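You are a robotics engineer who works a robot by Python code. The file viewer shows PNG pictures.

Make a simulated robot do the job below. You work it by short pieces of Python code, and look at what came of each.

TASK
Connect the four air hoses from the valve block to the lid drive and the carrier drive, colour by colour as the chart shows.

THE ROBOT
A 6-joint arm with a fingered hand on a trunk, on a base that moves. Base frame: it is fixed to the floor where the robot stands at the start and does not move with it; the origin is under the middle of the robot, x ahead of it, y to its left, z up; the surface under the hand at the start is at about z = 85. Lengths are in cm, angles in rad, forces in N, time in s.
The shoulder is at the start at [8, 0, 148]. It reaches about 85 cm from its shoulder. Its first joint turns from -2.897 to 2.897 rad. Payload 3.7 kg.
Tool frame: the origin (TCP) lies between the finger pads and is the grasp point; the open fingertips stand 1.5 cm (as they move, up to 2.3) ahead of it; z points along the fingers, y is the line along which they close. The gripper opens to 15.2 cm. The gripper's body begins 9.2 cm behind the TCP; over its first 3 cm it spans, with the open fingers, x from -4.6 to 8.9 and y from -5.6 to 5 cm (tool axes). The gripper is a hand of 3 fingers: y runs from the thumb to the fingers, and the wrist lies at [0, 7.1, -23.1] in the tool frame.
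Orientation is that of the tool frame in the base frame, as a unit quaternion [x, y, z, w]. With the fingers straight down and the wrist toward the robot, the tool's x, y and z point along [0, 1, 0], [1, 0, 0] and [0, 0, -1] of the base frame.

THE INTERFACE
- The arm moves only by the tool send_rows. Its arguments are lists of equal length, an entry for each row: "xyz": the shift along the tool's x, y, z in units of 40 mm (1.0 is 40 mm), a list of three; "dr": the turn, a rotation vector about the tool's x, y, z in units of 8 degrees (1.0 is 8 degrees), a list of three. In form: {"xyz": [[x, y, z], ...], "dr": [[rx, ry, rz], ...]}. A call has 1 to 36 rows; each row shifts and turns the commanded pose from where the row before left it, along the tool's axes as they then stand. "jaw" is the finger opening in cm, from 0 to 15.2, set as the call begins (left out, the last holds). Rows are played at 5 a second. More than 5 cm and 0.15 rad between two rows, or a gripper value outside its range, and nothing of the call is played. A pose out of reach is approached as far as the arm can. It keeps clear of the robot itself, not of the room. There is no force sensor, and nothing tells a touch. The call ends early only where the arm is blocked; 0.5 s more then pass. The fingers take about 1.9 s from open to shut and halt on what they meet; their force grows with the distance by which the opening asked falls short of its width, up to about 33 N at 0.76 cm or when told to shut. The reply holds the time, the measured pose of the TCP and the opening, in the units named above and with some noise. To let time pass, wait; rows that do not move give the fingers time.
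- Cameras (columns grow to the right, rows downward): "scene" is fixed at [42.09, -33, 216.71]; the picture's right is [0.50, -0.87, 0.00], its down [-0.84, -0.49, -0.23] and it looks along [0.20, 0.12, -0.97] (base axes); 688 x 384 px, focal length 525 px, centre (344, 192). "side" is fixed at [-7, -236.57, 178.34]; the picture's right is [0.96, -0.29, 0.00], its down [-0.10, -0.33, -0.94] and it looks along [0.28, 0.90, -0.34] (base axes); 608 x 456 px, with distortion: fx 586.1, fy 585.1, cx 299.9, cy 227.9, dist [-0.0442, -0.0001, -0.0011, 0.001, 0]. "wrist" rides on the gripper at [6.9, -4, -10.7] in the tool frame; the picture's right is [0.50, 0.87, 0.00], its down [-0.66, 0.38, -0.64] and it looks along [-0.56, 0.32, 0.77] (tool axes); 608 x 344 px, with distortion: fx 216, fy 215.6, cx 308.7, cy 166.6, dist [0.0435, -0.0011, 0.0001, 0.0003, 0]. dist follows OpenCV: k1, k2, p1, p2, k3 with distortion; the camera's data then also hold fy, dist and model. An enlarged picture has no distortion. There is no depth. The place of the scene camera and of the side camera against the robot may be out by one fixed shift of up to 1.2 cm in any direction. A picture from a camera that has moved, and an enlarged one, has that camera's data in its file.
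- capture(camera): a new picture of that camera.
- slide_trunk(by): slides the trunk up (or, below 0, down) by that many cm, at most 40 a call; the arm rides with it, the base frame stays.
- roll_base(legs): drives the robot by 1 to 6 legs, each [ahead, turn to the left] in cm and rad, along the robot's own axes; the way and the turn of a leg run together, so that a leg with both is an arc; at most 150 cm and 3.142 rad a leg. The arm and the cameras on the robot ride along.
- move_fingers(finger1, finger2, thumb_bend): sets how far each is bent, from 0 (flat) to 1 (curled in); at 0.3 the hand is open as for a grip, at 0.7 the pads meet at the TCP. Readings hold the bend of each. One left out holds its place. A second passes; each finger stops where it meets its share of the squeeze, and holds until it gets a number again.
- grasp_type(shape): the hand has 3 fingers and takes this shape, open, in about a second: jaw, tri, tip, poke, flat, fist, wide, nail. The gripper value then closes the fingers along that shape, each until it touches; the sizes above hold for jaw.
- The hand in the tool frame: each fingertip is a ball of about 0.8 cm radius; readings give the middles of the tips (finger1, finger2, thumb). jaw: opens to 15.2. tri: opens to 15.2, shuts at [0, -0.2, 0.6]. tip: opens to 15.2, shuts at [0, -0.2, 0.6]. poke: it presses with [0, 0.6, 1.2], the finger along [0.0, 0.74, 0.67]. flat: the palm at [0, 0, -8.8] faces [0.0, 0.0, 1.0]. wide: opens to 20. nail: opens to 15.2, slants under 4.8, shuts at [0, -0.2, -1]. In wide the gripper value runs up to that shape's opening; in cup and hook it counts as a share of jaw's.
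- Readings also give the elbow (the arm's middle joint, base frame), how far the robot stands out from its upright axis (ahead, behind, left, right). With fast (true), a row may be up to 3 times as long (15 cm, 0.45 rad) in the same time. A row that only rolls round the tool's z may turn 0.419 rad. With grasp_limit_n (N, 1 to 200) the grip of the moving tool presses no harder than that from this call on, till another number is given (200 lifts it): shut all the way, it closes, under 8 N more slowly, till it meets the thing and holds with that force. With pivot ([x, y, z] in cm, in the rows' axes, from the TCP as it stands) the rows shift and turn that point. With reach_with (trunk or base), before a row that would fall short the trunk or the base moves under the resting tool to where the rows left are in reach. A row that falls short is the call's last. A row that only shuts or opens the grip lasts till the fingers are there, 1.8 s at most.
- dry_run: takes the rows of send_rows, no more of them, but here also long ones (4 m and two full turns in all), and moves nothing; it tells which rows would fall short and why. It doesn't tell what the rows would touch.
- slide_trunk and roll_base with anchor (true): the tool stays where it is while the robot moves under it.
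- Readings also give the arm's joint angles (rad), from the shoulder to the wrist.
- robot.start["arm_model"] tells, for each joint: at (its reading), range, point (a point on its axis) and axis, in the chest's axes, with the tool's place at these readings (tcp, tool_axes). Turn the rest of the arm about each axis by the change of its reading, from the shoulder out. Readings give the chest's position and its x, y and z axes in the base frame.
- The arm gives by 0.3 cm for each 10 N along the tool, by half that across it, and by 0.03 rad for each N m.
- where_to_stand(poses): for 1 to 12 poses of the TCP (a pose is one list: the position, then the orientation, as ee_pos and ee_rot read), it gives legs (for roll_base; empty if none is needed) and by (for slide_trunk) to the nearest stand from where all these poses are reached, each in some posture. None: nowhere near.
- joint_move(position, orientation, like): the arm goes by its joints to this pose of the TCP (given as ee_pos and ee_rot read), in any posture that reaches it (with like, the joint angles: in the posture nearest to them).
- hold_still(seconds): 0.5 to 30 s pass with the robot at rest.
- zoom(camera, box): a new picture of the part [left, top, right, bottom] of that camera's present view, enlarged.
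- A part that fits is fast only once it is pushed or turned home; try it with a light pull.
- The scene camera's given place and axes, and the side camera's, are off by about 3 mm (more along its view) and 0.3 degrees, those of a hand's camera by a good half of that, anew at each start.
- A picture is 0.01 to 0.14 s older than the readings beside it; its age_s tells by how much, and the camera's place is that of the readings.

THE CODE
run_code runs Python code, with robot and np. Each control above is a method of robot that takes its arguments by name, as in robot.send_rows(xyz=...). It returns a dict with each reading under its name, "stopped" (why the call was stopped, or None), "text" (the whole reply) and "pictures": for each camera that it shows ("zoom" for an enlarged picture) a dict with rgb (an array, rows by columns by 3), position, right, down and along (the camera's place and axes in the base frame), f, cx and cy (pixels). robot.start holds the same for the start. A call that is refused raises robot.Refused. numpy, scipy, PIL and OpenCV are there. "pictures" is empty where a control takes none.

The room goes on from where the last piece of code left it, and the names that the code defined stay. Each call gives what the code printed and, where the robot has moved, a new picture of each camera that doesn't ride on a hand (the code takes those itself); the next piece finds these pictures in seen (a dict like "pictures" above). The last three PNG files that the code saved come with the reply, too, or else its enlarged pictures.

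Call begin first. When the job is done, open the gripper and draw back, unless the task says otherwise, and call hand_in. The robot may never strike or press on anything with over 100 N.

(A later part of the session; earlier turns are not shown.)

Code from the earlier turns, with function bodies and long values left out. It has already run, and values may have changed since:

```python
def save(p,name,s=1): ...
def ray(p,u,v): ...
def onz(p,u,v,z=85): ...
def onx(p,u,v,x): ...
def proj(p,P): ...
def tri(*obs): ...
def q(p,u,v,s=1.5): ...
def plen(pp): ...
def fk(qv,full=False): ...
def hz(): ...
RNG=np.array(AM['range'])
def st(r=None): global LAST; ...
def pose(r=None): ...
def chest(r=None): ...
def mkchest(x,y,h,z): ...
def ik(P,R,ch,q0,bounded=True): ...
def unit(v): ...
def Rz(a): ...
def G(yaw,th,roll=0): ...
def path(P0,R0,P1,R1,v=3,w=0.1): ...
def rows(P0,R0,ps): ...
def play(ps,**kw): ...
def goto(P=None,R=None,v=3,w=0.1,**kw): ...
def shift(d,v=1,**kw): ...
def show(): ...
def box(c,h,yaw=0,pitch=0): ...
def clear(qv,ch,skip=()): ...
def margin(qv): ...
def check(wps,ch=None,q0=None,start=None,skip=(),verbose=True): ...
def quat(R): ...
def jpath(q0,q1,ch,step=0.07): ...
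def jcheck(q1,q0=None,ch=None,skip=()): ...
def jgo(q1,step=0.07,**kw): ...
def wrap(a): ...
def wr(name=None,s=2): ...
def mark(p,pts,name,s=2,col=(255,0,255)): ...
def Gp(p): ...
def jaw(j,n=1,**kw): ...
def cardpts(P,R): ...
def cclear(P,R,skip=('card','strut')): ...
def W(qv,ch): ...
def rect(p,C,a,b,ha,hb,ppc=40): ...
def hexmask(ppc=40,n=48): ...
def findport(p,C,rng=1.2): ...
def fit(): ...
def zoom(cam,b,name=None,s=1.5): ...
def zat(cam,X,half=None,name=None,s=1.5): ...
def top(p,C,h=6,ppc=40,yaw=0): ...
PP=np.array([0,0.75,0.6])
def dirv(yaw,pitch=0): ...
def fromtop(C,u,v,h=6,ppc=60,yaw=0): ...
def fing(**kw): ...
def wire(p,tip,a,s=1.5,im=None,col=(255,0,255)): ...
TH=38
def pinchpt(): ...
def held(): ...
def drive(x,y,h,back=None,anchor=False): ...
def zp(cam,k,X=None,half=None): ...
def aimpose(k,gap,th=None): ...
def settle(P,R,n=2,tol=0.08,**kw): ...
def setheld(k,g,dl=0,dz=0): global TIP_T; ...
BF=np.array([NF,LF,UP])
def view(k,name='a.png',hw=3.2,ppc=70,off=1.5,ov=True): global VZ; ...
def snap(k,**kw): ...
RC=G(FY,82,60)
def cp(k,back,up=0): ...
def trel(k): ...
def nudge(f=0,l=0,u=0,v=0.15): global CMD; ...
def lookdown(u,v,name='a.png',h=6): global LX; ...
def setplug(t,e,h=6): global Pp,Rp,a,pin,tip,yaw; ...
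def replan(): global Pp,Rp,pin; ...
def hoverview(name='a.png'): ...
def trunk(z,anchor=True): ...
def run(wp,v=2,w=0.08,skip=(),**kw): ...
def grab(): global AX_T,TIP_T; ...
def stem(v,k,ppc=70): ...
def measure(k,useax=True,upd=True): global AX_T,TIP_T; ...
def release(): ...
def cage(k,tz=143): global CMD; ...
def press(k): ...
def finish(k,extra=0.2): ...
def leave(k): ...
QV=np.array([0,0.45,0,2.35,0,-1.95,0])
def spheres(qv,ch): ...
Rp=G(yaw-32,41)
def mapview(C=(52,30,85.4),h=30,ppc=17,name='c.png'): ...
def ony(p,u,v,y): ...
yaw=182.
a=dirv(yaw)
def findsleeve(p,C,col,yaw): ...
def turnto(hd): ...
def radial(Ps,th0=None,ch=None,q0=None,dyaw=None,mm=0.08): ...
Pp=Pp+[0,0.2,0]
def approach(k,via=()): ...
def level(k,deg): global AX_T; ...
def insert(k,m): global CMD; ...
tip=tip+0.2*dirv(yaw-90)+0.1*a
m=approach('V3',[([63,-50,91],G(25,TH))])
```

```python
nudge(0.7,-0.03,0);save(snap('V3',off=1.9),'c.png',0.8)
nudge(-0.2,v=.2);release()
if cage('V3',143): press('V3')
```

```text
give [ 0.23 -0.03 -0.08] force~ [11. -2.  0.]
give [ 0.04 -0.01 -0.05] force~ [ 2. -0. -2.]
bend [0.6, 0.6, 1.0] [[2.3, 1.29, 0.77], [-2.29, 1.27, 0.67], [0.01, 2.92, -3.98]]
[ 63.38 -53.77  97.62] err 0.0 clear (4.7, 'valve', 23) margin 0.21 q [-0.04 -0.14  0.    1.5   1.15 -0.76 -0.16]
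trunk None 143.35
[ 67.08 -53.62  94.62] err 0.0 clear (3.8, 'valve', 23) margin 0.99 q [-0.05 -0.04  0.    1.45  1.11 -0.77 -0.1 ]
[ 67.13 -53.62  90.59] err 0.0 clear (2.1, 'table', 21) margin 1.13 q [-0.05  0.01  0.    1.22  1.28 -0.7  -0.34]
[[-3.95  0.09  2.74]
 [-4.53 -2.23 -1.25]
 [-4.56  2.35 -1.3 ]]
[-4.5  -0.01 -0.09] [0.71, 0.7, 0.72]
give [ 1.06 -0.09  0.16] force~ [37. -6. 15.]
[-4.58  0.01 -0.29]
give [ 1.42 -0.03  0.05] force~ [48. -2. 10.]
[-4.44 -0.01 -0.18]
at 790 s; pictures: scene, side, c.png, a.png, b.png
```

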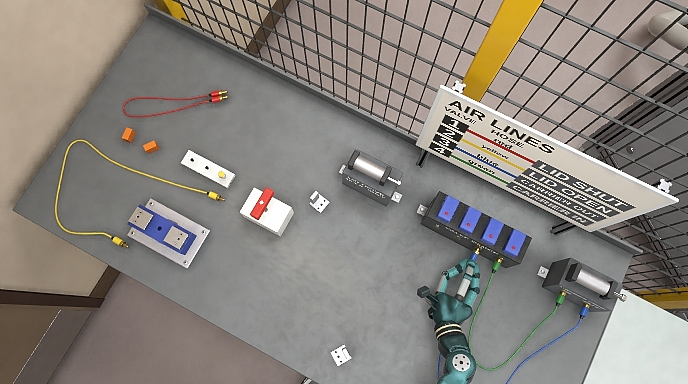

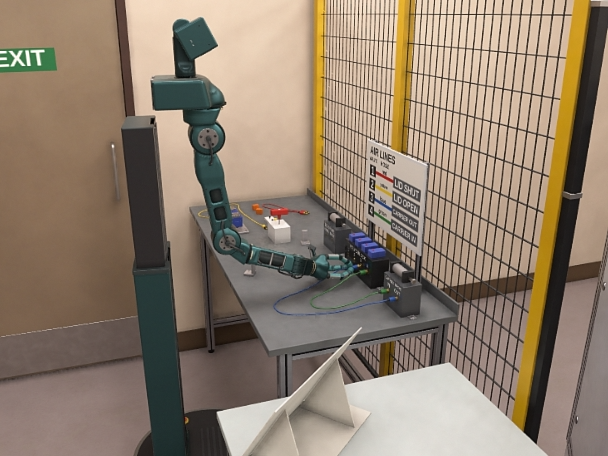

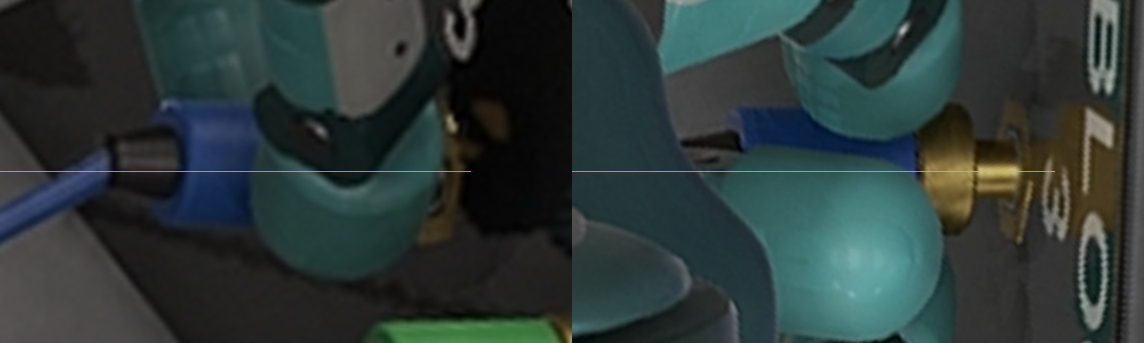

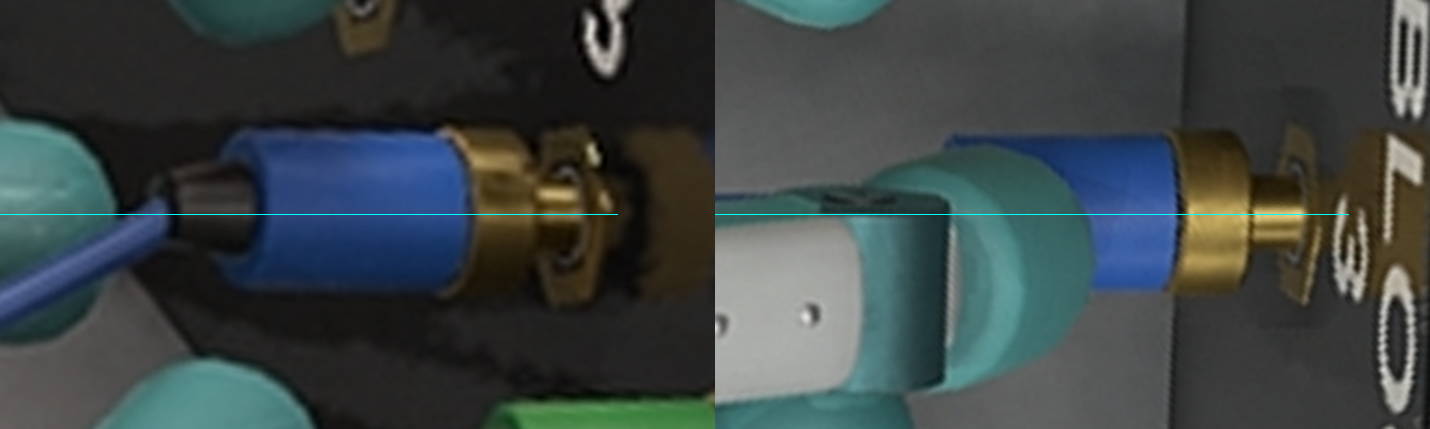

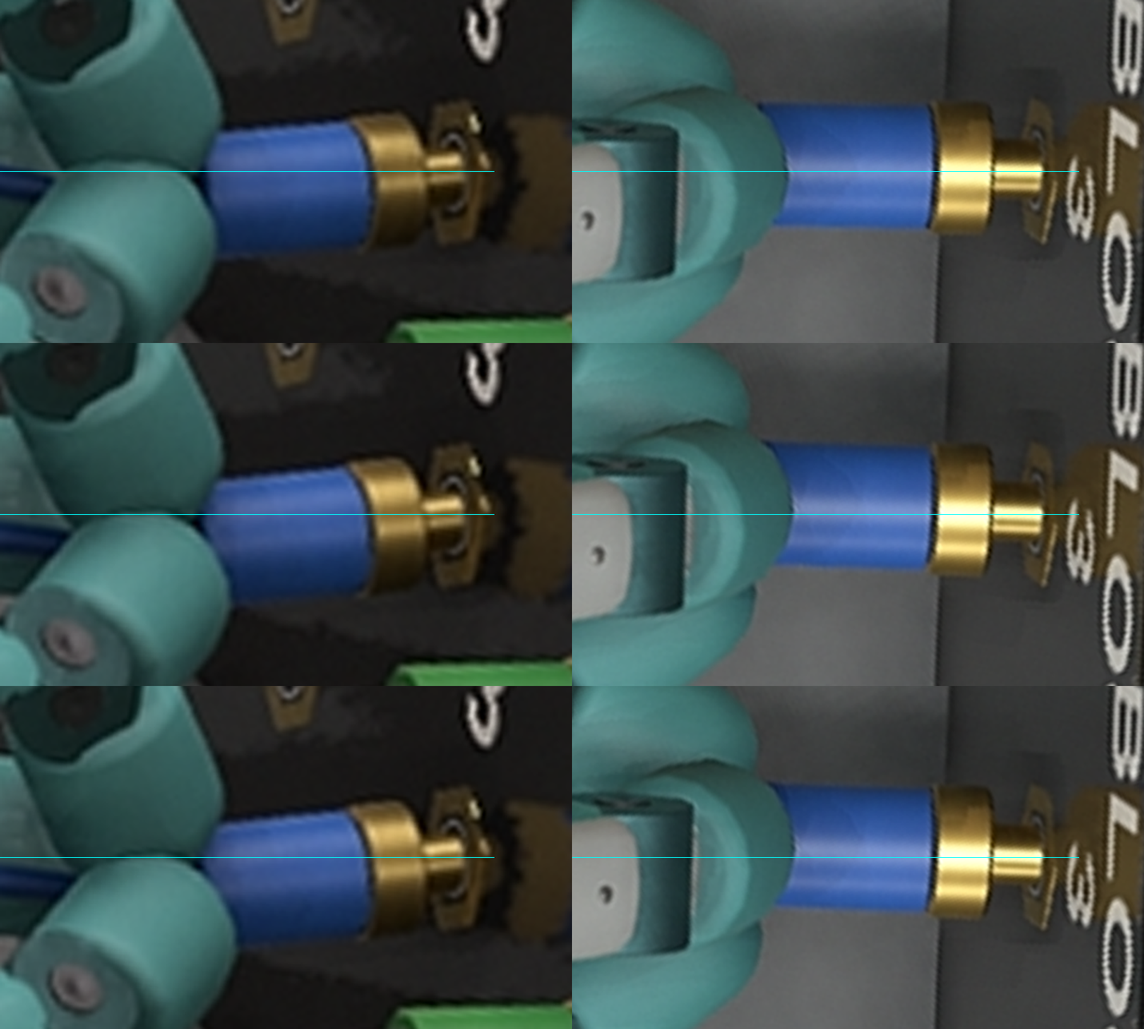

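```python
ims=[]
nudge(-1.0,0,0,v=.3)
nudge(0,-0.05,0.35);print(trel('V3').mean(0));ims.append(snap('V3'))
save(np.vstack(ims),'a.png',0.9)
```

```text
give [ 0.49 -0.03  0.02] force~ [17. -2.  4.]
give [ 0.56 -0.03  0.15] force~ [20. -2. 13.]
[-4.53 -0.01  0.01]
at 792 s; pictures: scene, side, a.png
```

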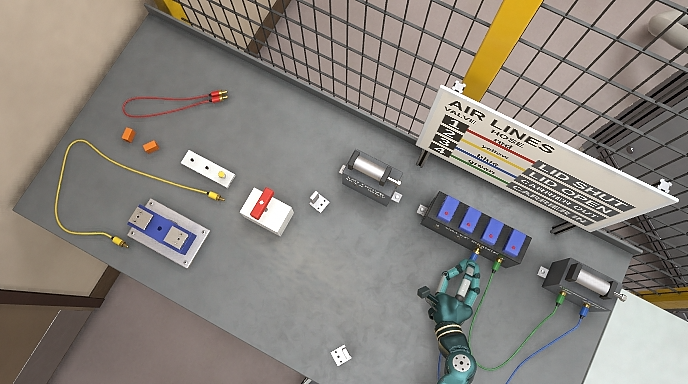

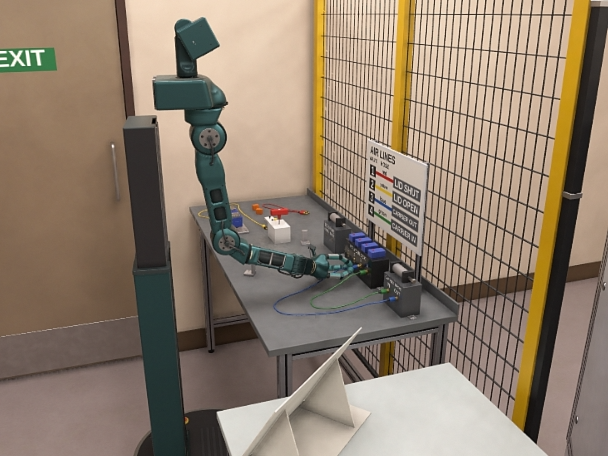

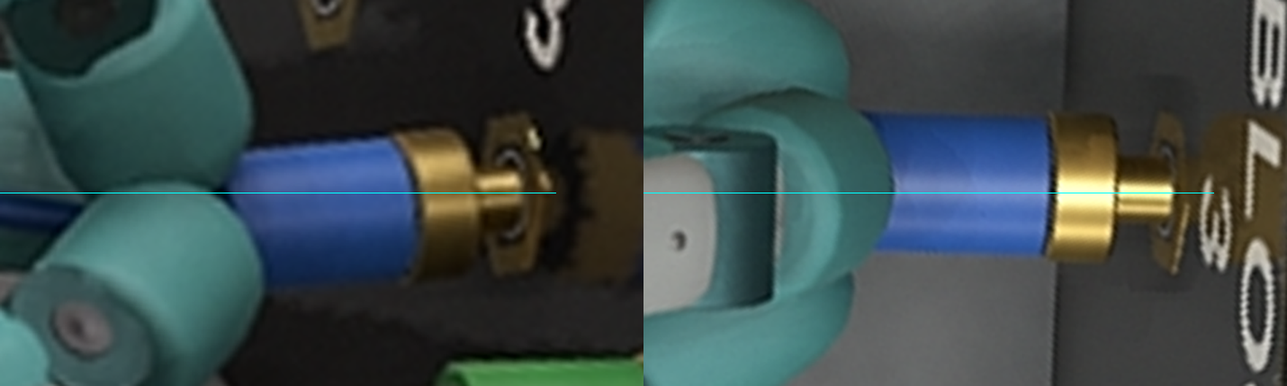

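```python
nudge(-0.5,0,-0.2,v=.3);jaw(3.0);st();ims=[snap('V3')]
goto(cp('V3',3.95,-0.2),RC,v=.5);st();CMD=pose()[0].copy()
jaw(0);st();print(trel('V3'),LAST['bend']);ims.append(snap('V3'))
save(np.vstack(ims),'a.png',0.9)
```

```text
give [ 0.09 -0.12  0.05] force~ [ 3. -8.  4.]
[[-3.89 -0.04  1.  ]
 [-4.16 -0.82 -0.49]
 [-4.06  0.95 -0.82]] [0.69, 0.71, 0.68]
at 798 s; pictures: scene, side, a.png
```

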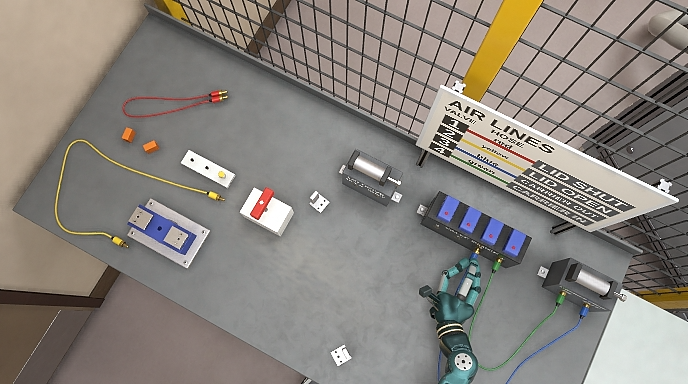

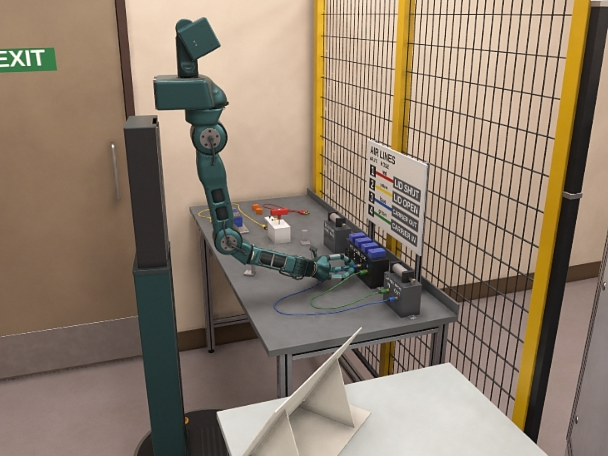

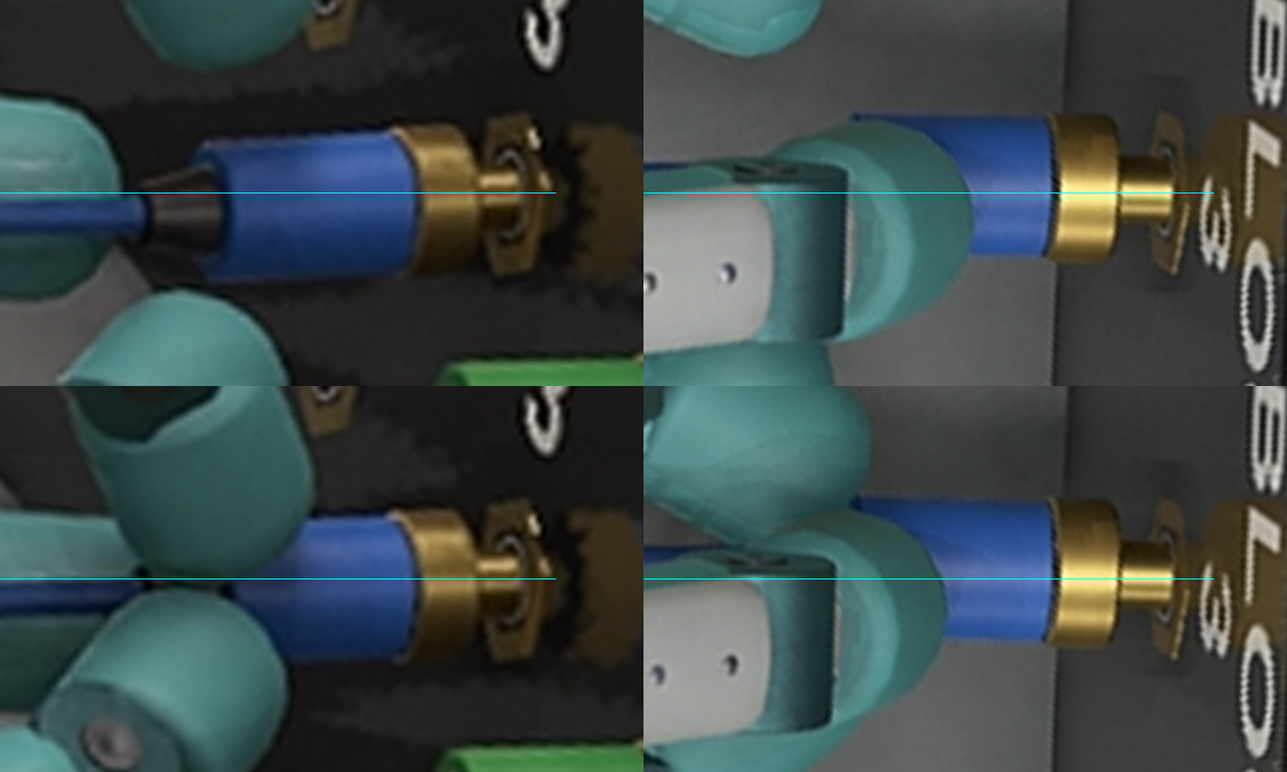

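```python
import inspect
snap('V3')
```

```text
at 798 s; pictures: 949_zoom.png, 950_zoom.png
```

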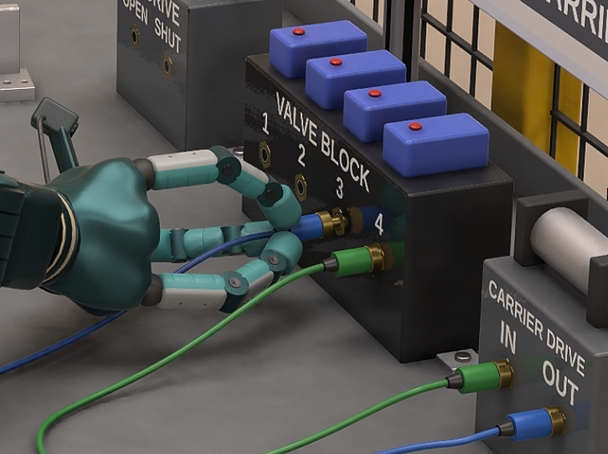

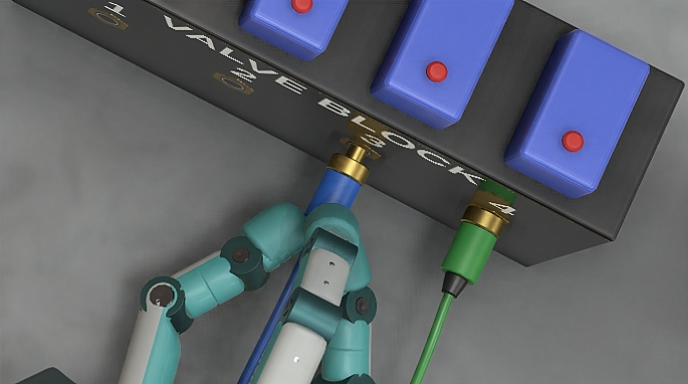

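```python
ims=[snap('V3')]
print(BF@(CMD-pose()[0]),trel('V3').mean(0))
nudge(0.2,-0.08,0.1);print(trel('V3').mean(0))
nudge(0.5);print(trel('V3').mean(0));ims.append(snap('V3'))
save(np.vstack(ims),'a.png',0.9)
```

```text
[ 0.05 -0.07 -0.14] [-4.04  0.03 -0.1 ]
give [ 0.26 -0.09 -0.06] force~ [ 9. -6. -3.]
[-4.05 -0.03 -0.08]
give [ 0.67 -0.04 -0.01] force~ [23. -3.  2.]
[-3.96 -0.09 -0.13]
at 801 s; pictures: scene, side, a.png
```

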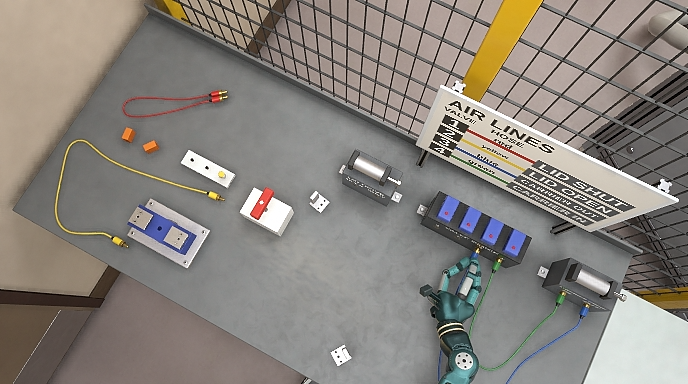

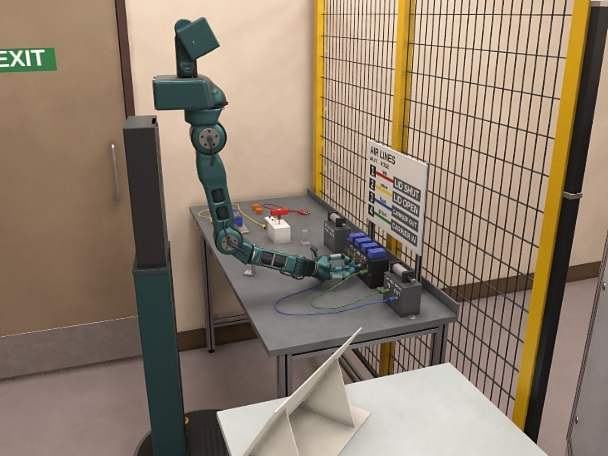

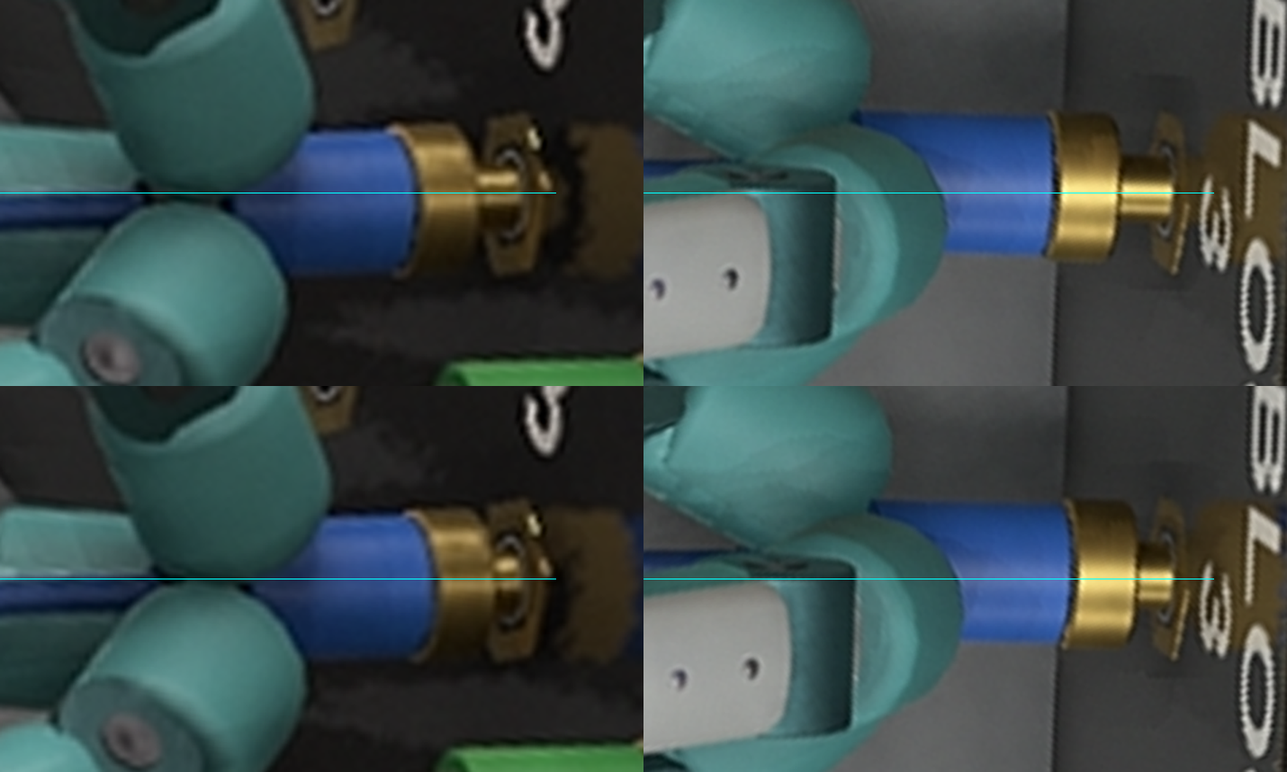

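```python
nudge(0.45,0.03,0.02);print(trel('V3').mean(0));save(snap('V3'),'a.png',0.9)
```

```text
give [ 0.63  0.01 -0.05] force~ [21.  1. -0.]
[-3.51 -0.06 -0.09]
at 802 s; pictures: scene, side, a.png
```

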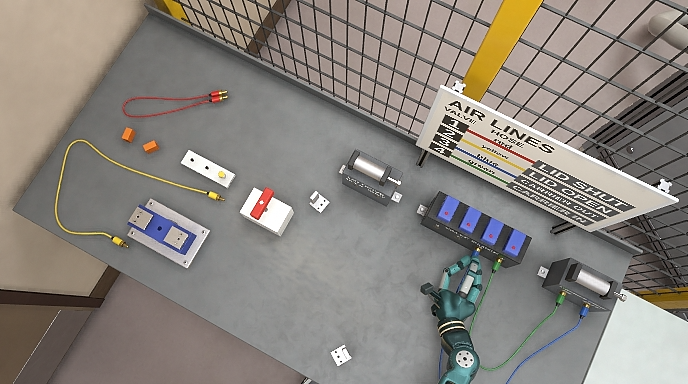

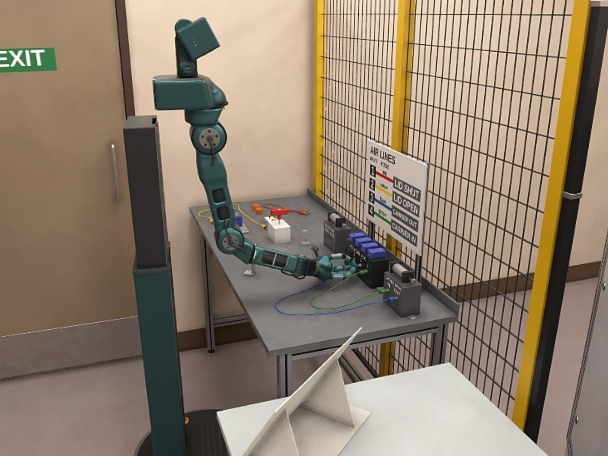

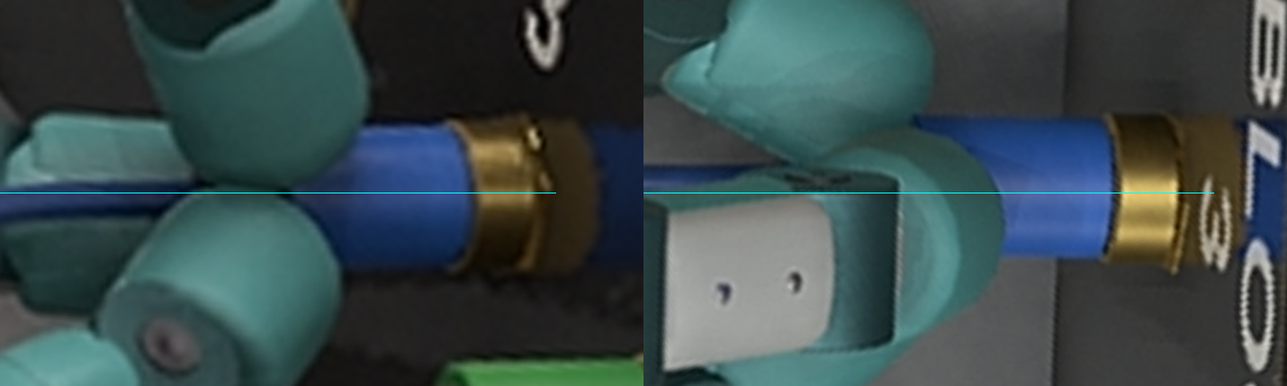

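```python
finish('V3',0.1);leave('V3');show()
```

```text
give [ 0.73  0.01 -0.04] force~ [25.  1.  1.]
give [-0.12 -0.01 -0.16] force~ [ -5.  -1. -11.]
trunk None 147.89
t 810.1 tcp [62.37, -53.77, 99.61] q [-0.035, -0.183, 0.0, 1.604, 1.096, -0.784, -0.086] base [9.83, -58.67, -0.101] chest z 147.89 tips [[2.4, 1.44, 0.56], [-2.39, 1.4, 0.61], [-0.02, -2.82, 0.68]]
at 810 s; pictures: scene, side, c.png
```

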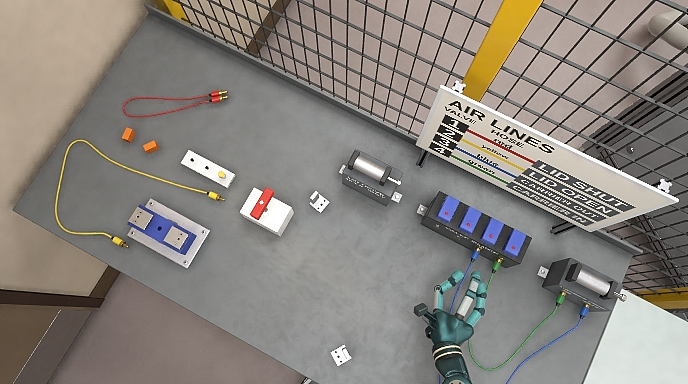

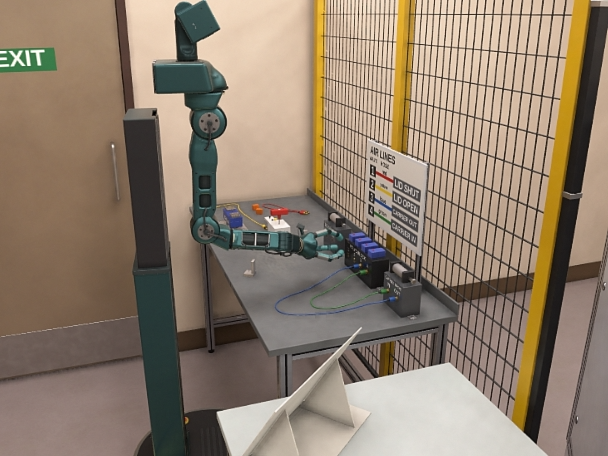

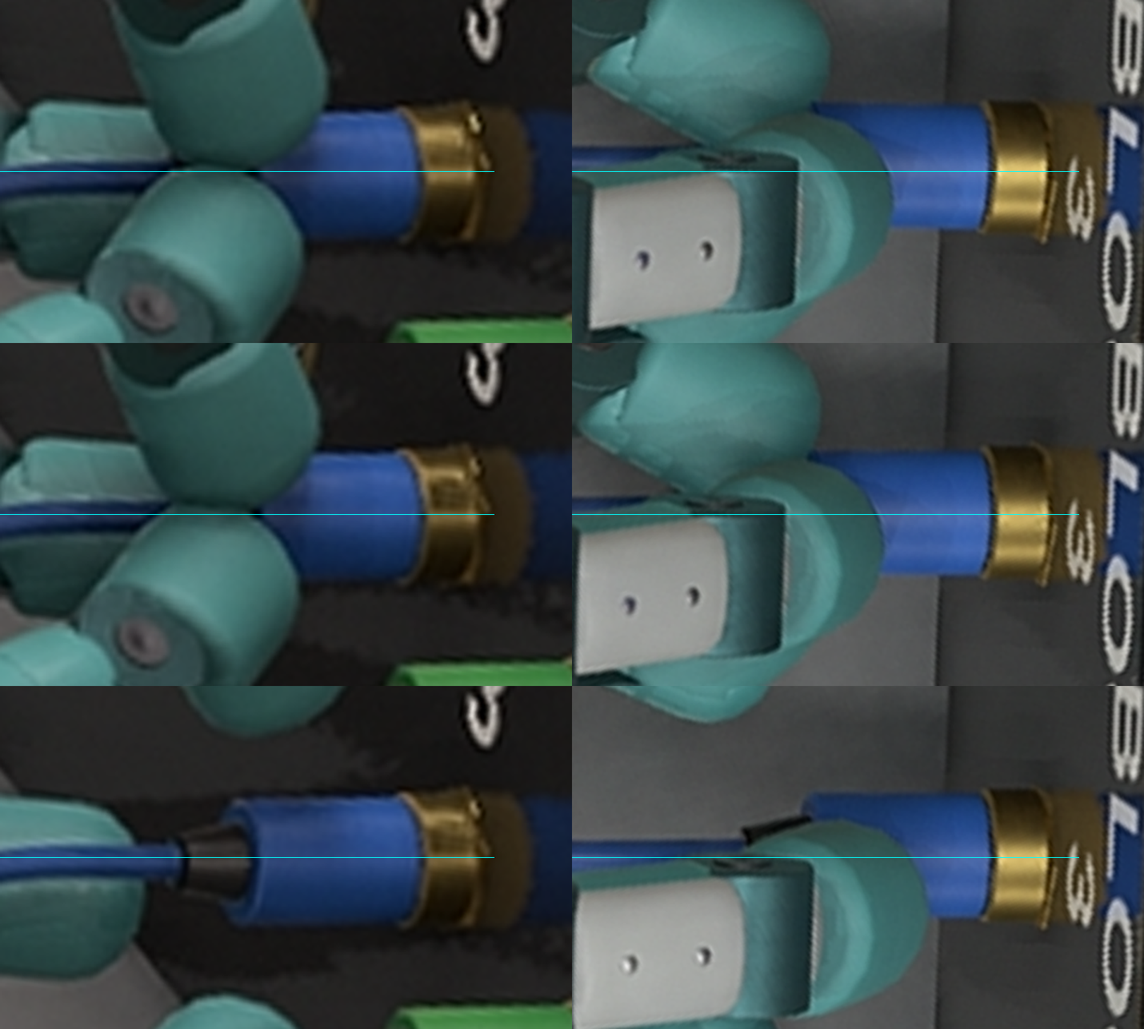

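```python
mapview((54,22,85.4),h=34,ppc=16)
```

```text
at 810 s; pictures: c.png
```

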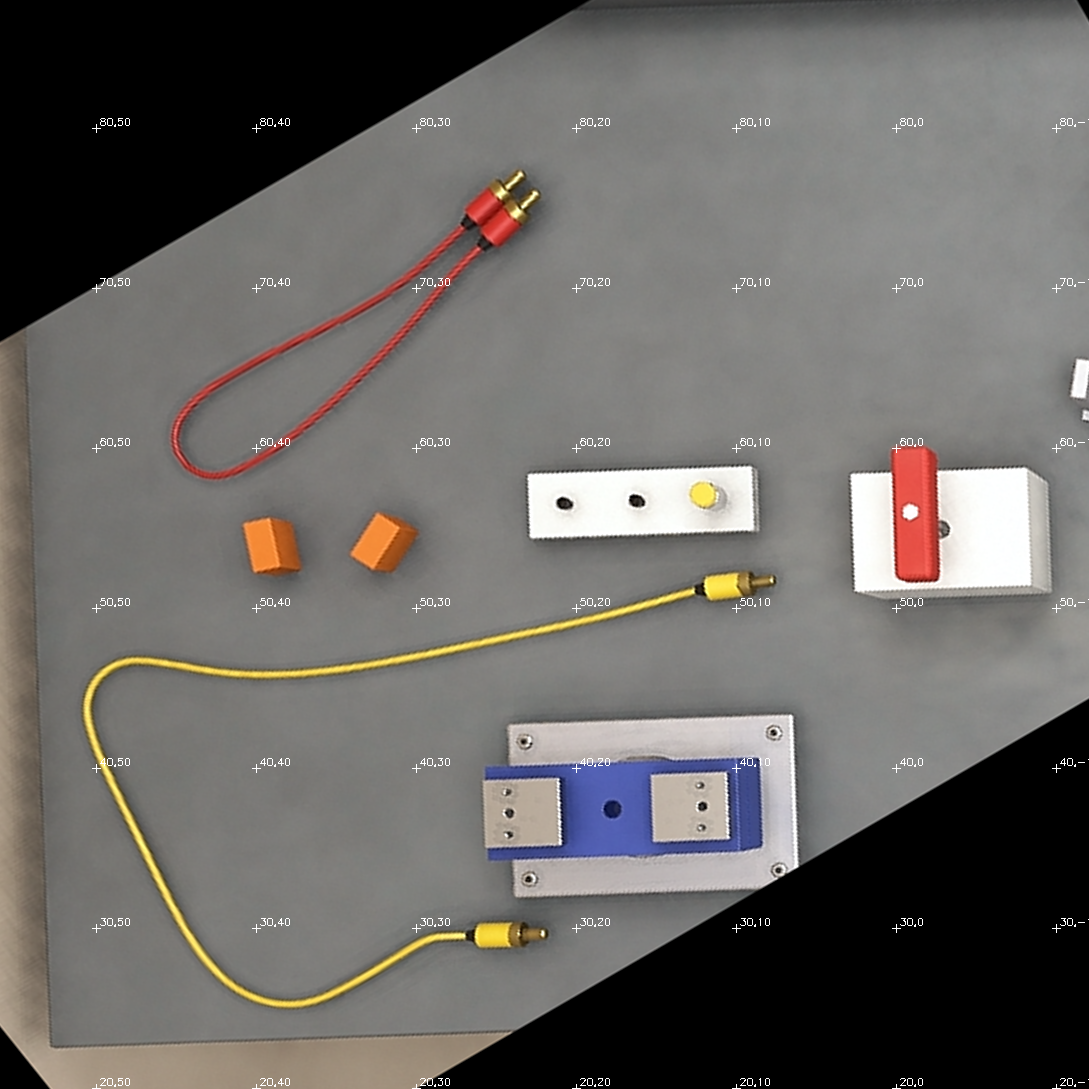

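```python
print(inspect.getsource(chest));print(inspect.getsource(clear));print(RNG);print(LAST['text'])
def CH(x,y,h,z):
    c,C=chest();x0,y0,h0=LAST['robot x, y, heading']
    Rr=Rz(np.radians(h)-h0);c2=Rr@(c-[x0,y0,0])+[x,y,0];c2[2]=z
    return c2,Rr@C
def best(P,R,ch,skip=()):
    sh=ch[0]+ch[1]@[8,0,0];d=ch[1].T@(P-sh);az=np.arctan2(d[1],d[0]);out=[]
    for q5,q6,q7 in [(0,-1.5,0),(1,-1.5,1),(-1,-1.5,-1),(1,-1.5,-1),(-1,-1.5,1),(0,-1.5,2.5),(0,-1.5,-2.5)]:
        q,e=ik(P,R,ch,[az,.8,0,1.3,q5,q6,q7])
        if e<.02: out.append((margin(q),clear(q,ch,skip),q))
    return max(out,key=lambda t:t[0]) if out else None
for nm,pn,yw in [('B',np.array([29.5,25.2,85.75]),-88),('A',np.array([51.3,11,85.75]),-84),('R',np.array([73.5,24.8,85.75]),-48)]:
    for stand in [(10.5,-10,0,148),(10.5,-10,0,132),(5,15,-90,148),(5,15,-90,132)]:
        for dy in (0,30):
            R=G(yw+dy,TH);print(nm,stand,dy,best(pn-R@PP,R,CH(*stand),skip=('table',)))
```

```text
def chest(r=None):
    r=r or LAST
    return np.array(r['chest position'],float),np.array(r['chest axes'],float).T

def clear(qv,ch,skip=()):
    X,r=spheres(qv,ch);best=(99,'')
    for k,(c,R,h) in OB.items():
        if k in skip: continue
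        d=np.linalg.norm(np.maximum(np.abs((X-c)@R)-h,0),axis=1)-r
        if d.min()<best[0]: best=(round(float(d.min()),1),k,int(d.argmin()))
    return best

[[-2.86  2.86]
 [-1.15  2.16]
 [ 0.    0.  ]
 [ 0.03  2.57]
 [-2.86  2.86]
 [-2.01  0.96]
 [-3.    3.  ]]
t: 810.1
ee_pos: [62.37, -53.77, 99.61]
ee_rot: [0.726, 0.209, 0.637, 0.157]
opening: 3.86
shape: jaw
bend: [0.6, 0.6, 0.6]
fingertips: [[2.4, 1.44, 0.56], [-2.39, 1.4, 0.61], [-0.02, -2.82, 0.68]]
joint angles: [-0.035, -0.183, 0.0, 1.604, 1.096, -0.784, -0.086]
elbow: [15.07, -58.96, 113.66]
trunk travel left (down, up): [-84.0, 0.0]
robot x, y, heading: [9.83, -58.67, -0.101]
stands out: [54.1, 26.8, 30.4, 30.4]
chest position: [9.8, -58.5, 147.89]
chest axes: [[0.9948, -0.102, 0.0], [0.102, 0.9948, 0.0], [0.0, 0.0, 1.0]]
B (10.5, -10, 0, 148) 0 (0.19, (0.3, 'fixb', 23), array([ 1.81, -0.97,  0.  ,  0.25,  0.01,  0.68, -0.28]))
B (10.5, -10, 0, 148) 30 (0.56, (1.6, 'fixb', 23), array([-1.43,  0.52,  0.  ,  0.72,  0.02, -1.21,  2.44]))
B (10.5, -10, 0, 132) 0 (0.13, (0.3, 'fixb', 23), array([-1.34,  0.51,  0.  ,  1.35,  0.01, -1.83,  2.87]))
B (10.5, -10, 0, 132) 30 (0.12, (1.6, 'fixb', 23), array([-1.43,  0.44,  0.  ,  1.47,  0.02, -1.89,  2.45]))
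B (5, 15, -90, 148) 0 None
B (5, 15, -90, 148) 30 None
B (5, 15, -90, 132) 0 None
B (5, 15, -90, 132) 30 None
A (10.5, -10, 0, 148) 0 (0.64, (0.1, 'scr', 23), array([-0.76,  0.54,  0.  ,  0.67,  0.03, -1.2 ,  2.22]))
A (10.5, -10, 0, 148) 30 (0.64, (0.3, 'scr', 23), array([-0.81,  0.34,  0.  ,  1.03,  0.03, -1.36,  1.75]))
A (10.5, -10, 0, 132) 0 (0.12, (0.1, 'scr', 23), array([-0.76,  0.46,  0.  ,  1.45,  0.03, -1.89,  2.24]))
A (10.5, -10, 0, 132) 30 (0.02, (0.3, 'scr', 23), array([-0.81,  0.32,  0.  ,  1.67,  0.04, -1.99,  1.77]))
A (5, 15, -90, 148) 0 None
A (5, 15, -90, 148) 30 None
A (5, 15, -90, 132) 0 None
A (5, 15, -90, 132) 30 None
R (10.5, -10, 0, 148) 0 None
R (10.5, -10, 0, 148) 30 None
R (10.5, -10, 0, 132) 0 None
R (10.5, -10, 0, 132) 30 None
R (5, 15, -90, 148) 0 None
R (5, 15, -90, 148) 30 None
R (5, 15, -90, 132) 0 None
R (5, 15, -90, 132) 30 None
at 810 s; pictures: none, as the robot has not moved
```

```python
def best(P,R,ch,skip=()):
    sh=ch[0]+ch[1]@[8,0,0];d=ch[1].T@(P-sh);az=-np.arctan2(d[1],d[0]);out=[]
    for q5,q6,q7 in [(0,-1.5,0),(0,-1.5,1.5),(0,-1.5,-1.5),(0,-1.5,2.7),(0,-1.5,-2.7)]:
        q,e=ik(P,R,ch,[az,.8,0,1.3,q5,q6,q7])
        if e<.02: out.append((margin(q),clear(q,ch,skip),q))
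    return max(out,key=lambda t:t[0]) if out else None
for stand in [(10.5,-10,0,148),(10.5,-10,0,130),(10.5,0,0,130),(10.5,0,20,130),(10.5,0,20,125),(10.5,8,20,128)]:
    for pn,yw in [((73.5,24.8,85.75),-48),((68,22,85.75),20),((29.5,25.2,85.75),-70)]:
        R=G(yw,TH);print(stand,pn,best(np.array(pn)-R@PP,R,CH(*stand),skip=('table',)))
for stand in [(10.5,-10,0,148),(5.6,-1.5,17,148)]:
    print(stand)
    radial([(66,22,110),(66,25,130),(66,25,150),(66,0,157),(64,-22,157),(62,-25,142),(52,-28,120)],ch=CH(*stand))
    radial([(40,32,110),(42,35,130),(45,35,150),(48,35,170),(48,30,187),(60,-20,187),(60,-20,168),(45,-25,140)],ch=CH(*stand))
```

```text
(10.5, -10, 0, 148) (73.5, 24.8, 85.75) None
(10.5, -10, 0, 148) (68, 22, 85.75) None
(10.5, -10, 0, 148) (29.5, 25.2, 85.75) (0.39, (1.1, 'fixb', 23), array([-1.4 ,  0.59,  0.  ,  0.58,  0.02, -1.14,  2.61]))
(10.5, -10, 0, 130) (73.5, 24.8, 85.75) None
(10.5, -10, 0, 130) (68, 22, 85.75) (0.14, (-0.0, 'scr', 31), array([-0.62,  0.65,  0.  ,  1.18,  0.01, -1.86,  0.27]))
(10.5, -10, 0, 130) (29.5, 25.2, 85.75) (0.08, (1.1, 'fixb', 23), array([-1.4 ,  0.49,  0.  ,  1.47,  0.02, -1.93,  2.62]))
(10.5, 0, 0, 130) (73.5, 24.8, 85.75) None
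(10.5, 0, 0, 130) (68, 22, 85.75) (0.01, (-0.0, 'scr', 31), array([-0.43,  0.49,  0.  ,  1.48,  0.  , -2.  ,  0.08]))
(10.5, 0, 0, 130) (29.5, 25.2, 85.75) None
(10.5, 0, 20, 130) (73.5, 24.8, 85.75) None
(10.5, 0, 20, 130) (68, 22, 85.75) None
(10.5, 0, 20, 130) (29.5, 25.2, 85.75) None
(10.5, 0, 20, 125) (73.5, 24.8, 85.75) (0.35, (8.9, 'scr', 21), array([-0.19,  1.01,  0.  ,  0.64,  0.03, -1.65,  1.37]))
(10.5, 0, 20, 125) (68, 22, 85.75) None
(10.5, 0, 20, 125) (29.5, 25.2, 85.75) None
(10.5, 8, 20, 128) (73.5, 24.8, 85.75) (0.24, (7.6, 'fix', 6), array([-0.06,  0.81,  0.  ,  0.94,  0.03, -1.76,  1.25]))
(10.5, 8, 20, 128) (68, 22, 85.75) None
(10.5, 8, 20, 128) (29.5, 25.2, 85.75) None
(10.5, -10, 0, 148)
[ 66.  22. 110.] 34 50 [-0.59  0.51  0.    1.59 -0.   -1.93  0.  ]
[ 66.  25. 130.] 36 82 [-0.63  0.52  0.    2.05 -0.   -1.84  0.  ]
[ 66.  25. 150.] 36 102 [-0.63  0.81  0.    2.17 -0.   -1.89 -0.  ]
[ 66.   0. 157.] 12 134 [-0.21  0.54  0.    2.48 -0.   -1.38 -0.  ]
[ 64. -22. 157.] -15 142 [ 0.26  0.44  0.    2.46 -0.   -1.12  0.  ]
[ 62. -25. 142.] -19 126 [ 0.33  0.07  0.    2.49 -0.   -1.06  0.  ]
[ 52. -28. 120.] -28 98 [ 0.49 -0.42  0.    2.45 -0.   -1.01  0.  ]
[ 40.  32. 110.] 63 58 [-1.1   0.15  0.    2.09 -0.   -1.92  0.  ]
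[ 42.  35. 130.] 62 86 [-1.09  0.31  0.    2.39 -0.   -1.89  0.  ]
[ 45.  35. 150.] 59 110 [-1.04  0.64  0.    2.45 -0.   -1.87 -0.  ]
[ 48.  35. 170.] 57 122 [-0.99  1.16  0.    2.2  -0.   -1.93 -0.  ]
[ 48.  30. 187.] 53 134 [-0.93  1.54  0.    1.97 -0.   -1.87 -0.  ]
[ 60. -20. 187.] -14 146 [ 0.24  1.45  0.    2.22 -0.   -1.82 -0.  ]
none for [ 60. -20. 168.]
(5.6, -1.5, 17, 148)
[ 66.  22. 110.] 22 54 [-0.08  0.45  0.    1.66 -0.   -1.86  0.  ]
[ 66.  25. 130.] 24 82 [-0.13  0.5   0.    2.09 -0.   -1.86  0.  ]
[ 66.  25. 150.] 24 102 [-0.13  0.8   0.    2.2  -0.   -1.92 -0.  ]
[ 66.   0. 157.] -1 118 [ 0.31  0.78  0.    2.39 -0.   -1.81 -0.  ]
[ 64. -22. 157.] -24 114 [ 0.72  0.85  0.    2.28 -0.   -1.83 -0.  ]
[ 62. -25. 142.] -28 98 [ 0.78  0.58  0.    2.31 -0.   -1.88 -0.  ]
[ 52. -28. 120.] -37 74 [ 0.94  0.17  0.    2.3  -0.   -1.87  0.  ]
[ 40.  32. 110.] 49 62 [-0.56 -0.07  0.    2.3  -0.   -1.85  0.  ]
[ 42.  35. 130.] 50 106 [-0.57 -0.1   0.    2.49 -0.   -1.24  0.  ]
[ 45.  35. 150.] 47 138 [-0.52  0.23  0.    2.45 -0.   -0.98  0.  ]
[ 48.  35. 170.] 44 130 [-0.48  1.07  0.    2.4  -0.   -1.9  -0.  ]
[ 48.  30. 187.] 40 142 [-0.4   1.48  0.    2.14 -0.   -1.83 -0.  ]
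[ 60. -20. 187.] -24 130 [ 0.72  1.58  0.    1.89 -0.   -1.89 -0.  ]
[ 60. -20. 168.] -24 126 [ 0.72  1.05  0.    2.33 -0.   -1.88 -0.  ]
[ 45. -25. 140.] -39 134 [ 0.98 -0.16  0.    2.48 -0.   -0.68  0.  ]
at 810 s; pictures: none, as the robot has not moved
```

```python
ok=run([((60,-54,112),G(0,70))],v=2.5)
print(jcheck(QV))
if ok and jcheck(QV)>3:
    jgo(QV);show()
    drive(10.0,3,12,back=True);show()
```

```text
[ 60. -54. 112.] err 0.0 clear (9.3, 'valve', 24) margin 0.27 q [-0.33 -0.09  0.    2.3  -0.11 -1.7   0.18]
off by [-0.29 -0.06  0.08] 0.4
jcheck clear (13.8, 'chart', 23) min tcp z 112.1 end [ 70.43 -64.74 134.57] [ 0.99 -0.1  -0.02]
13.8
jcheck clear (13.8, 'chart', 23) min tcp z 112.1 end [ 70.43 -64.74 134.57] [ 0.99 -0.1  -0.02]
t 815.8 tcp [70.6, -64.92, 134.71] q [0.009, 0.459, 0.0, 2.347, 0.005, -1.957, -0.002] base [9.83, -58.67, -0.101] chest z 147.77 tips [[2.4, 1.44, 0.56], [-2.39, 1.4, 0.61], [-0.02, -2.82, 0.68]]
drive stopped in leg 2: the robot was blocked (the scanner: something stands in the base's way); the commanded pose is now the measured one [11.09, 0.87, -1.593]
t 827.4 tcp [9.76, -59.94, 134.68] q [0.007, 0.456, 0.0, 2.347, 0.005, -1.953, -0.002] base [11.09, 0.87, -1.593] chest z 147.82 tips [[2.4, 1.44, 0.56], [-2.39, 1.4, 0.61], [-0.02, -2.82, 0.68]]
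at 827 s; pictures: scene, side
```

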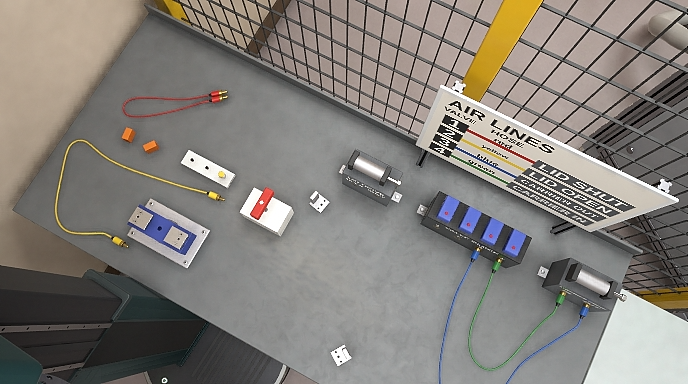

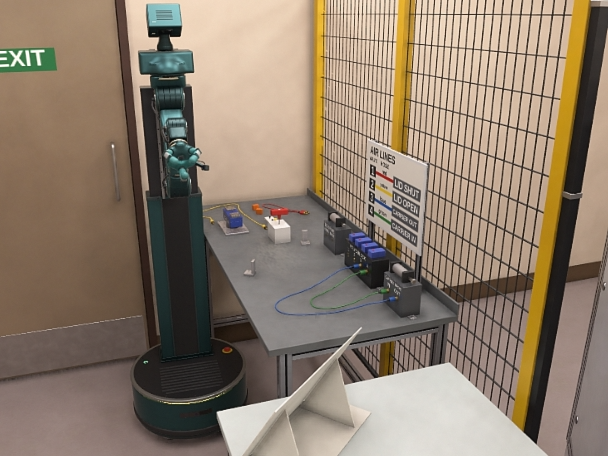

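```python
print(LAST['text'])
r=st(robot.roll_base(legs=[[0,float(np.radians(15)-LAST['robot x, y, heading'][2])]]));print(r['stopped']);show()
c,C=chest()
for z in (122,125,128,131):
    for pn,yw in [((73.5,24.8,85.75),-48),((71.5,27.6,85.75),-48),((68,31,85.75),-48),((68,21,85.75),60)]:
        R=G(yw,TH);print(z,pn,best(np.array(pn)-R@PP,R,(np.r_[c[:2],z],C),skip=('table',)))
```

```text
t: 827.4
ee_pos: [9.76, -59.94, 134.68]
ee_rot: [0.715, -0.009, -0.008, 0.699]
opening: 3.86
shape: jaw
bend: [0.6, 0.6, 0.6]
fingertips: [[2.4, 1.44, 0.56], [-2.39, 1.4, 0.61], [-0.02, -2.82, 0.68]]
joint angles: [0.007, 0.456, 0.0, 2.347, 0.005, -1.953, -0.002]
elbow: [10.44, -25.27, 118.74]
trunk travel left (down, up): [-83.9, 0.1]
robot x, y, heading: [11.09, 0.87, -1.593]
stands out: [62.9, 26.8, 30.4, 30.4]
chest position: [11.14, 1.02, 147.82]
chest axes: [[-0.0211, -0.9998, 0.0], [0.9998, -0.0211, 0.0], [0.0, 0.0, 1.0]]
stopped in leg 2: the robot was blocked (the scanner: something stands in the base's way); the commanded pose is now the measured one
None
t 832.1 tcp [70.63, 15.03, 134.82] q [0.007, 0.457, 0.0, 2.347, 0.003, -1.953, 0.0] base [11.55, 1.07, 0.235] chest z 147.82 tips [[2.4, 1.44, 0.56], [-2.39, 1.4, 0.61], [-0.02, -2.82, 0.68]]
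122 (73.5, 24.8, 85.75) (0.19, (6.5, 'fix', 6), array([-0.31,  0.96,  0.  ,  0.85,  0.04, -1.82,  1.39]))
122 (71.5, 27.6, 85.75) (0.18, (6.0, 'fix', 6), array([-0.37,  0.95,  0.  ,  0.87,  0.04, -1.83,  1.45]))
122 (68, 31, 85.75) (0.14, (4.6, 'fix', 6), array([-0.46,  0.92,  0.  ,  0.94,  0.04, -1.86,  1.54]))
122 (68, 21, 85.75) None
125 (73.5, 24.8, 85.75) (0.29, (8.9, 'scr', 21), array([-0.31,  0.95,  0.  ,  0.76,  0.03, -1.72,  1.39]))
125 (71.5, 27.6, 85.75) (0.28, (7.4, 'pad2', 21), array([-0.37,  0.94,  0.  ,  0.78,  0.04, -1.73,  1.45]))
125 (68, 31, 85.75) (0.24, (4.9, 'pad1', 21), array([-0.46,  0.9 ,  0.  ,  0.86,  0.04, -1.77,  1.54]))
125 (68, 21, 85.75) None
128 (73.5, 24.8, 85.75) (0.42, (8.9, 'scr', 21), array([-0.31,  0.96,  0.  ,  0.62,  0.03, -1.59,  1.38]))
128 (71.5, 27.6, 85.75) (0.4, (7.4, 'pad2', 21), array([-0.37,  0.95,  0.  ,  0.65,  0.03, -1.6 ,  1.44]))
128 (68, 31, 85.75) (0.35, (4.9, 'pad1', 21), array([-0.46,  0.9 ,  0.  ,  0.75,  0.03, -1.65,  1.53]))
128 (68, 21, 85.75) None
131 (73.5, 24.8, 85.75) (0.28, (8.9, 'scr', 21), array([-0.31,  1.05,  0.  ,  0.32,  0.03, -1.37,  1.37]))
131 (71.5, 27.6, 85.75) (0.36, (7.4, 'pad2', 21), array([-0.37,  1.01,  0.  ,  0.4 ,  0.03, -1.42,  1.44]))
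131 (68, 31, 85.75) (0.5, (4.9, 'pad1', 21), array([-0.46,  0.93,  0.  ,  0.58,  0.03, -1.51,  1.53]))
131 (68, 21, 85.75) (0.07, (1.9, 'scr', 22), array([ 0.02,  0.5 ,  0.  ,  1.41, -0.03, -1.94, -0.84]))
at 832 s; pictures: scene, side
```

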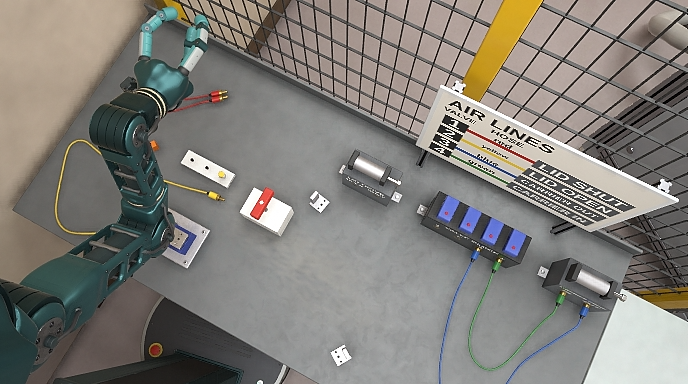

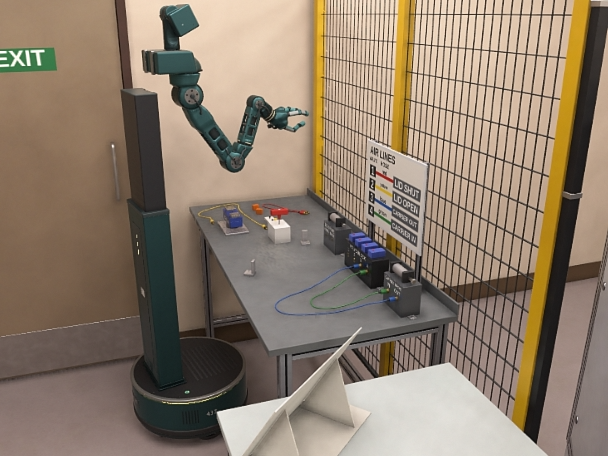

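```python
fing(thumb_bend=1.0);fing(finger1=0.6,finger2=0.6)
if run([((68,26,118),G(25,66)),((68,28,106),G(10,42))],v=2.5):
    trunk(139)
    if run([((69,28,100),G(-48,38))],v=2):
        trunk(130);run([((68,29,94),G(-48,38))]);show()
        pw=wr('a.png');save(top(pw,(70,28,85.5),12,35),'b.png')
        z=zat('scene',np.array([70,28,85.5]));save(top(z,(70,28,85.5),12,35),'c.png')
```

```text
bend [0.6, 0.6, 1.0] [[2.4, 1.44, 0.56], [-2.39, 1.4, 0.61], [0.02, 2.8, -4.28]]
bend [0.6, 0.6, 1.0] [[2.4, 1.44, 0.56], [-2.39, 1.4, 0.61], [-0.02, 3.01, -4.04]]
[ 68.  26. 118.] err 0.0 clear (17.7, 'fix', 6) margin 0.04 q [-0.21  0.37  0.    2.02 -0.   -1.93  0.  ]
[ 68.  28. 106.] err 0.0 clear (18.0, 'fix', 6) margin 0.03 q [-0.31  0.53  0.    1.47 -0.01 -1.97  0.36]
trunk None 146.59
[ 69.  28. 100.] err 0.0 clear (14.8, 'table', 24) margin 0.03 q [-0.39  0.87  0.    0.65  0.03 -1.52  1.46]
trunk None 134.07
[68. 29. 94.] err 0.0 clear (8.8, 'table', 24) margin 0.08 q [-0.41  0.84  0.    0.96  0.04 -1.8   1.49]
t 849.1 tcp [68.2, 28.98, 93.96] q [-0.407, 0.845, 0.0, 0.953, 0.038, -1.801, 1.487] base [11.55, 1.07, 0.234] chest z 134.07 tips [[2.4, 1.44, 0.56], [-2.39, 1.4, 0.61], [-0.02, 3.01, -4.04]]
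at 849 s; pictures: scene, side, a.png, b.png, c.png
```

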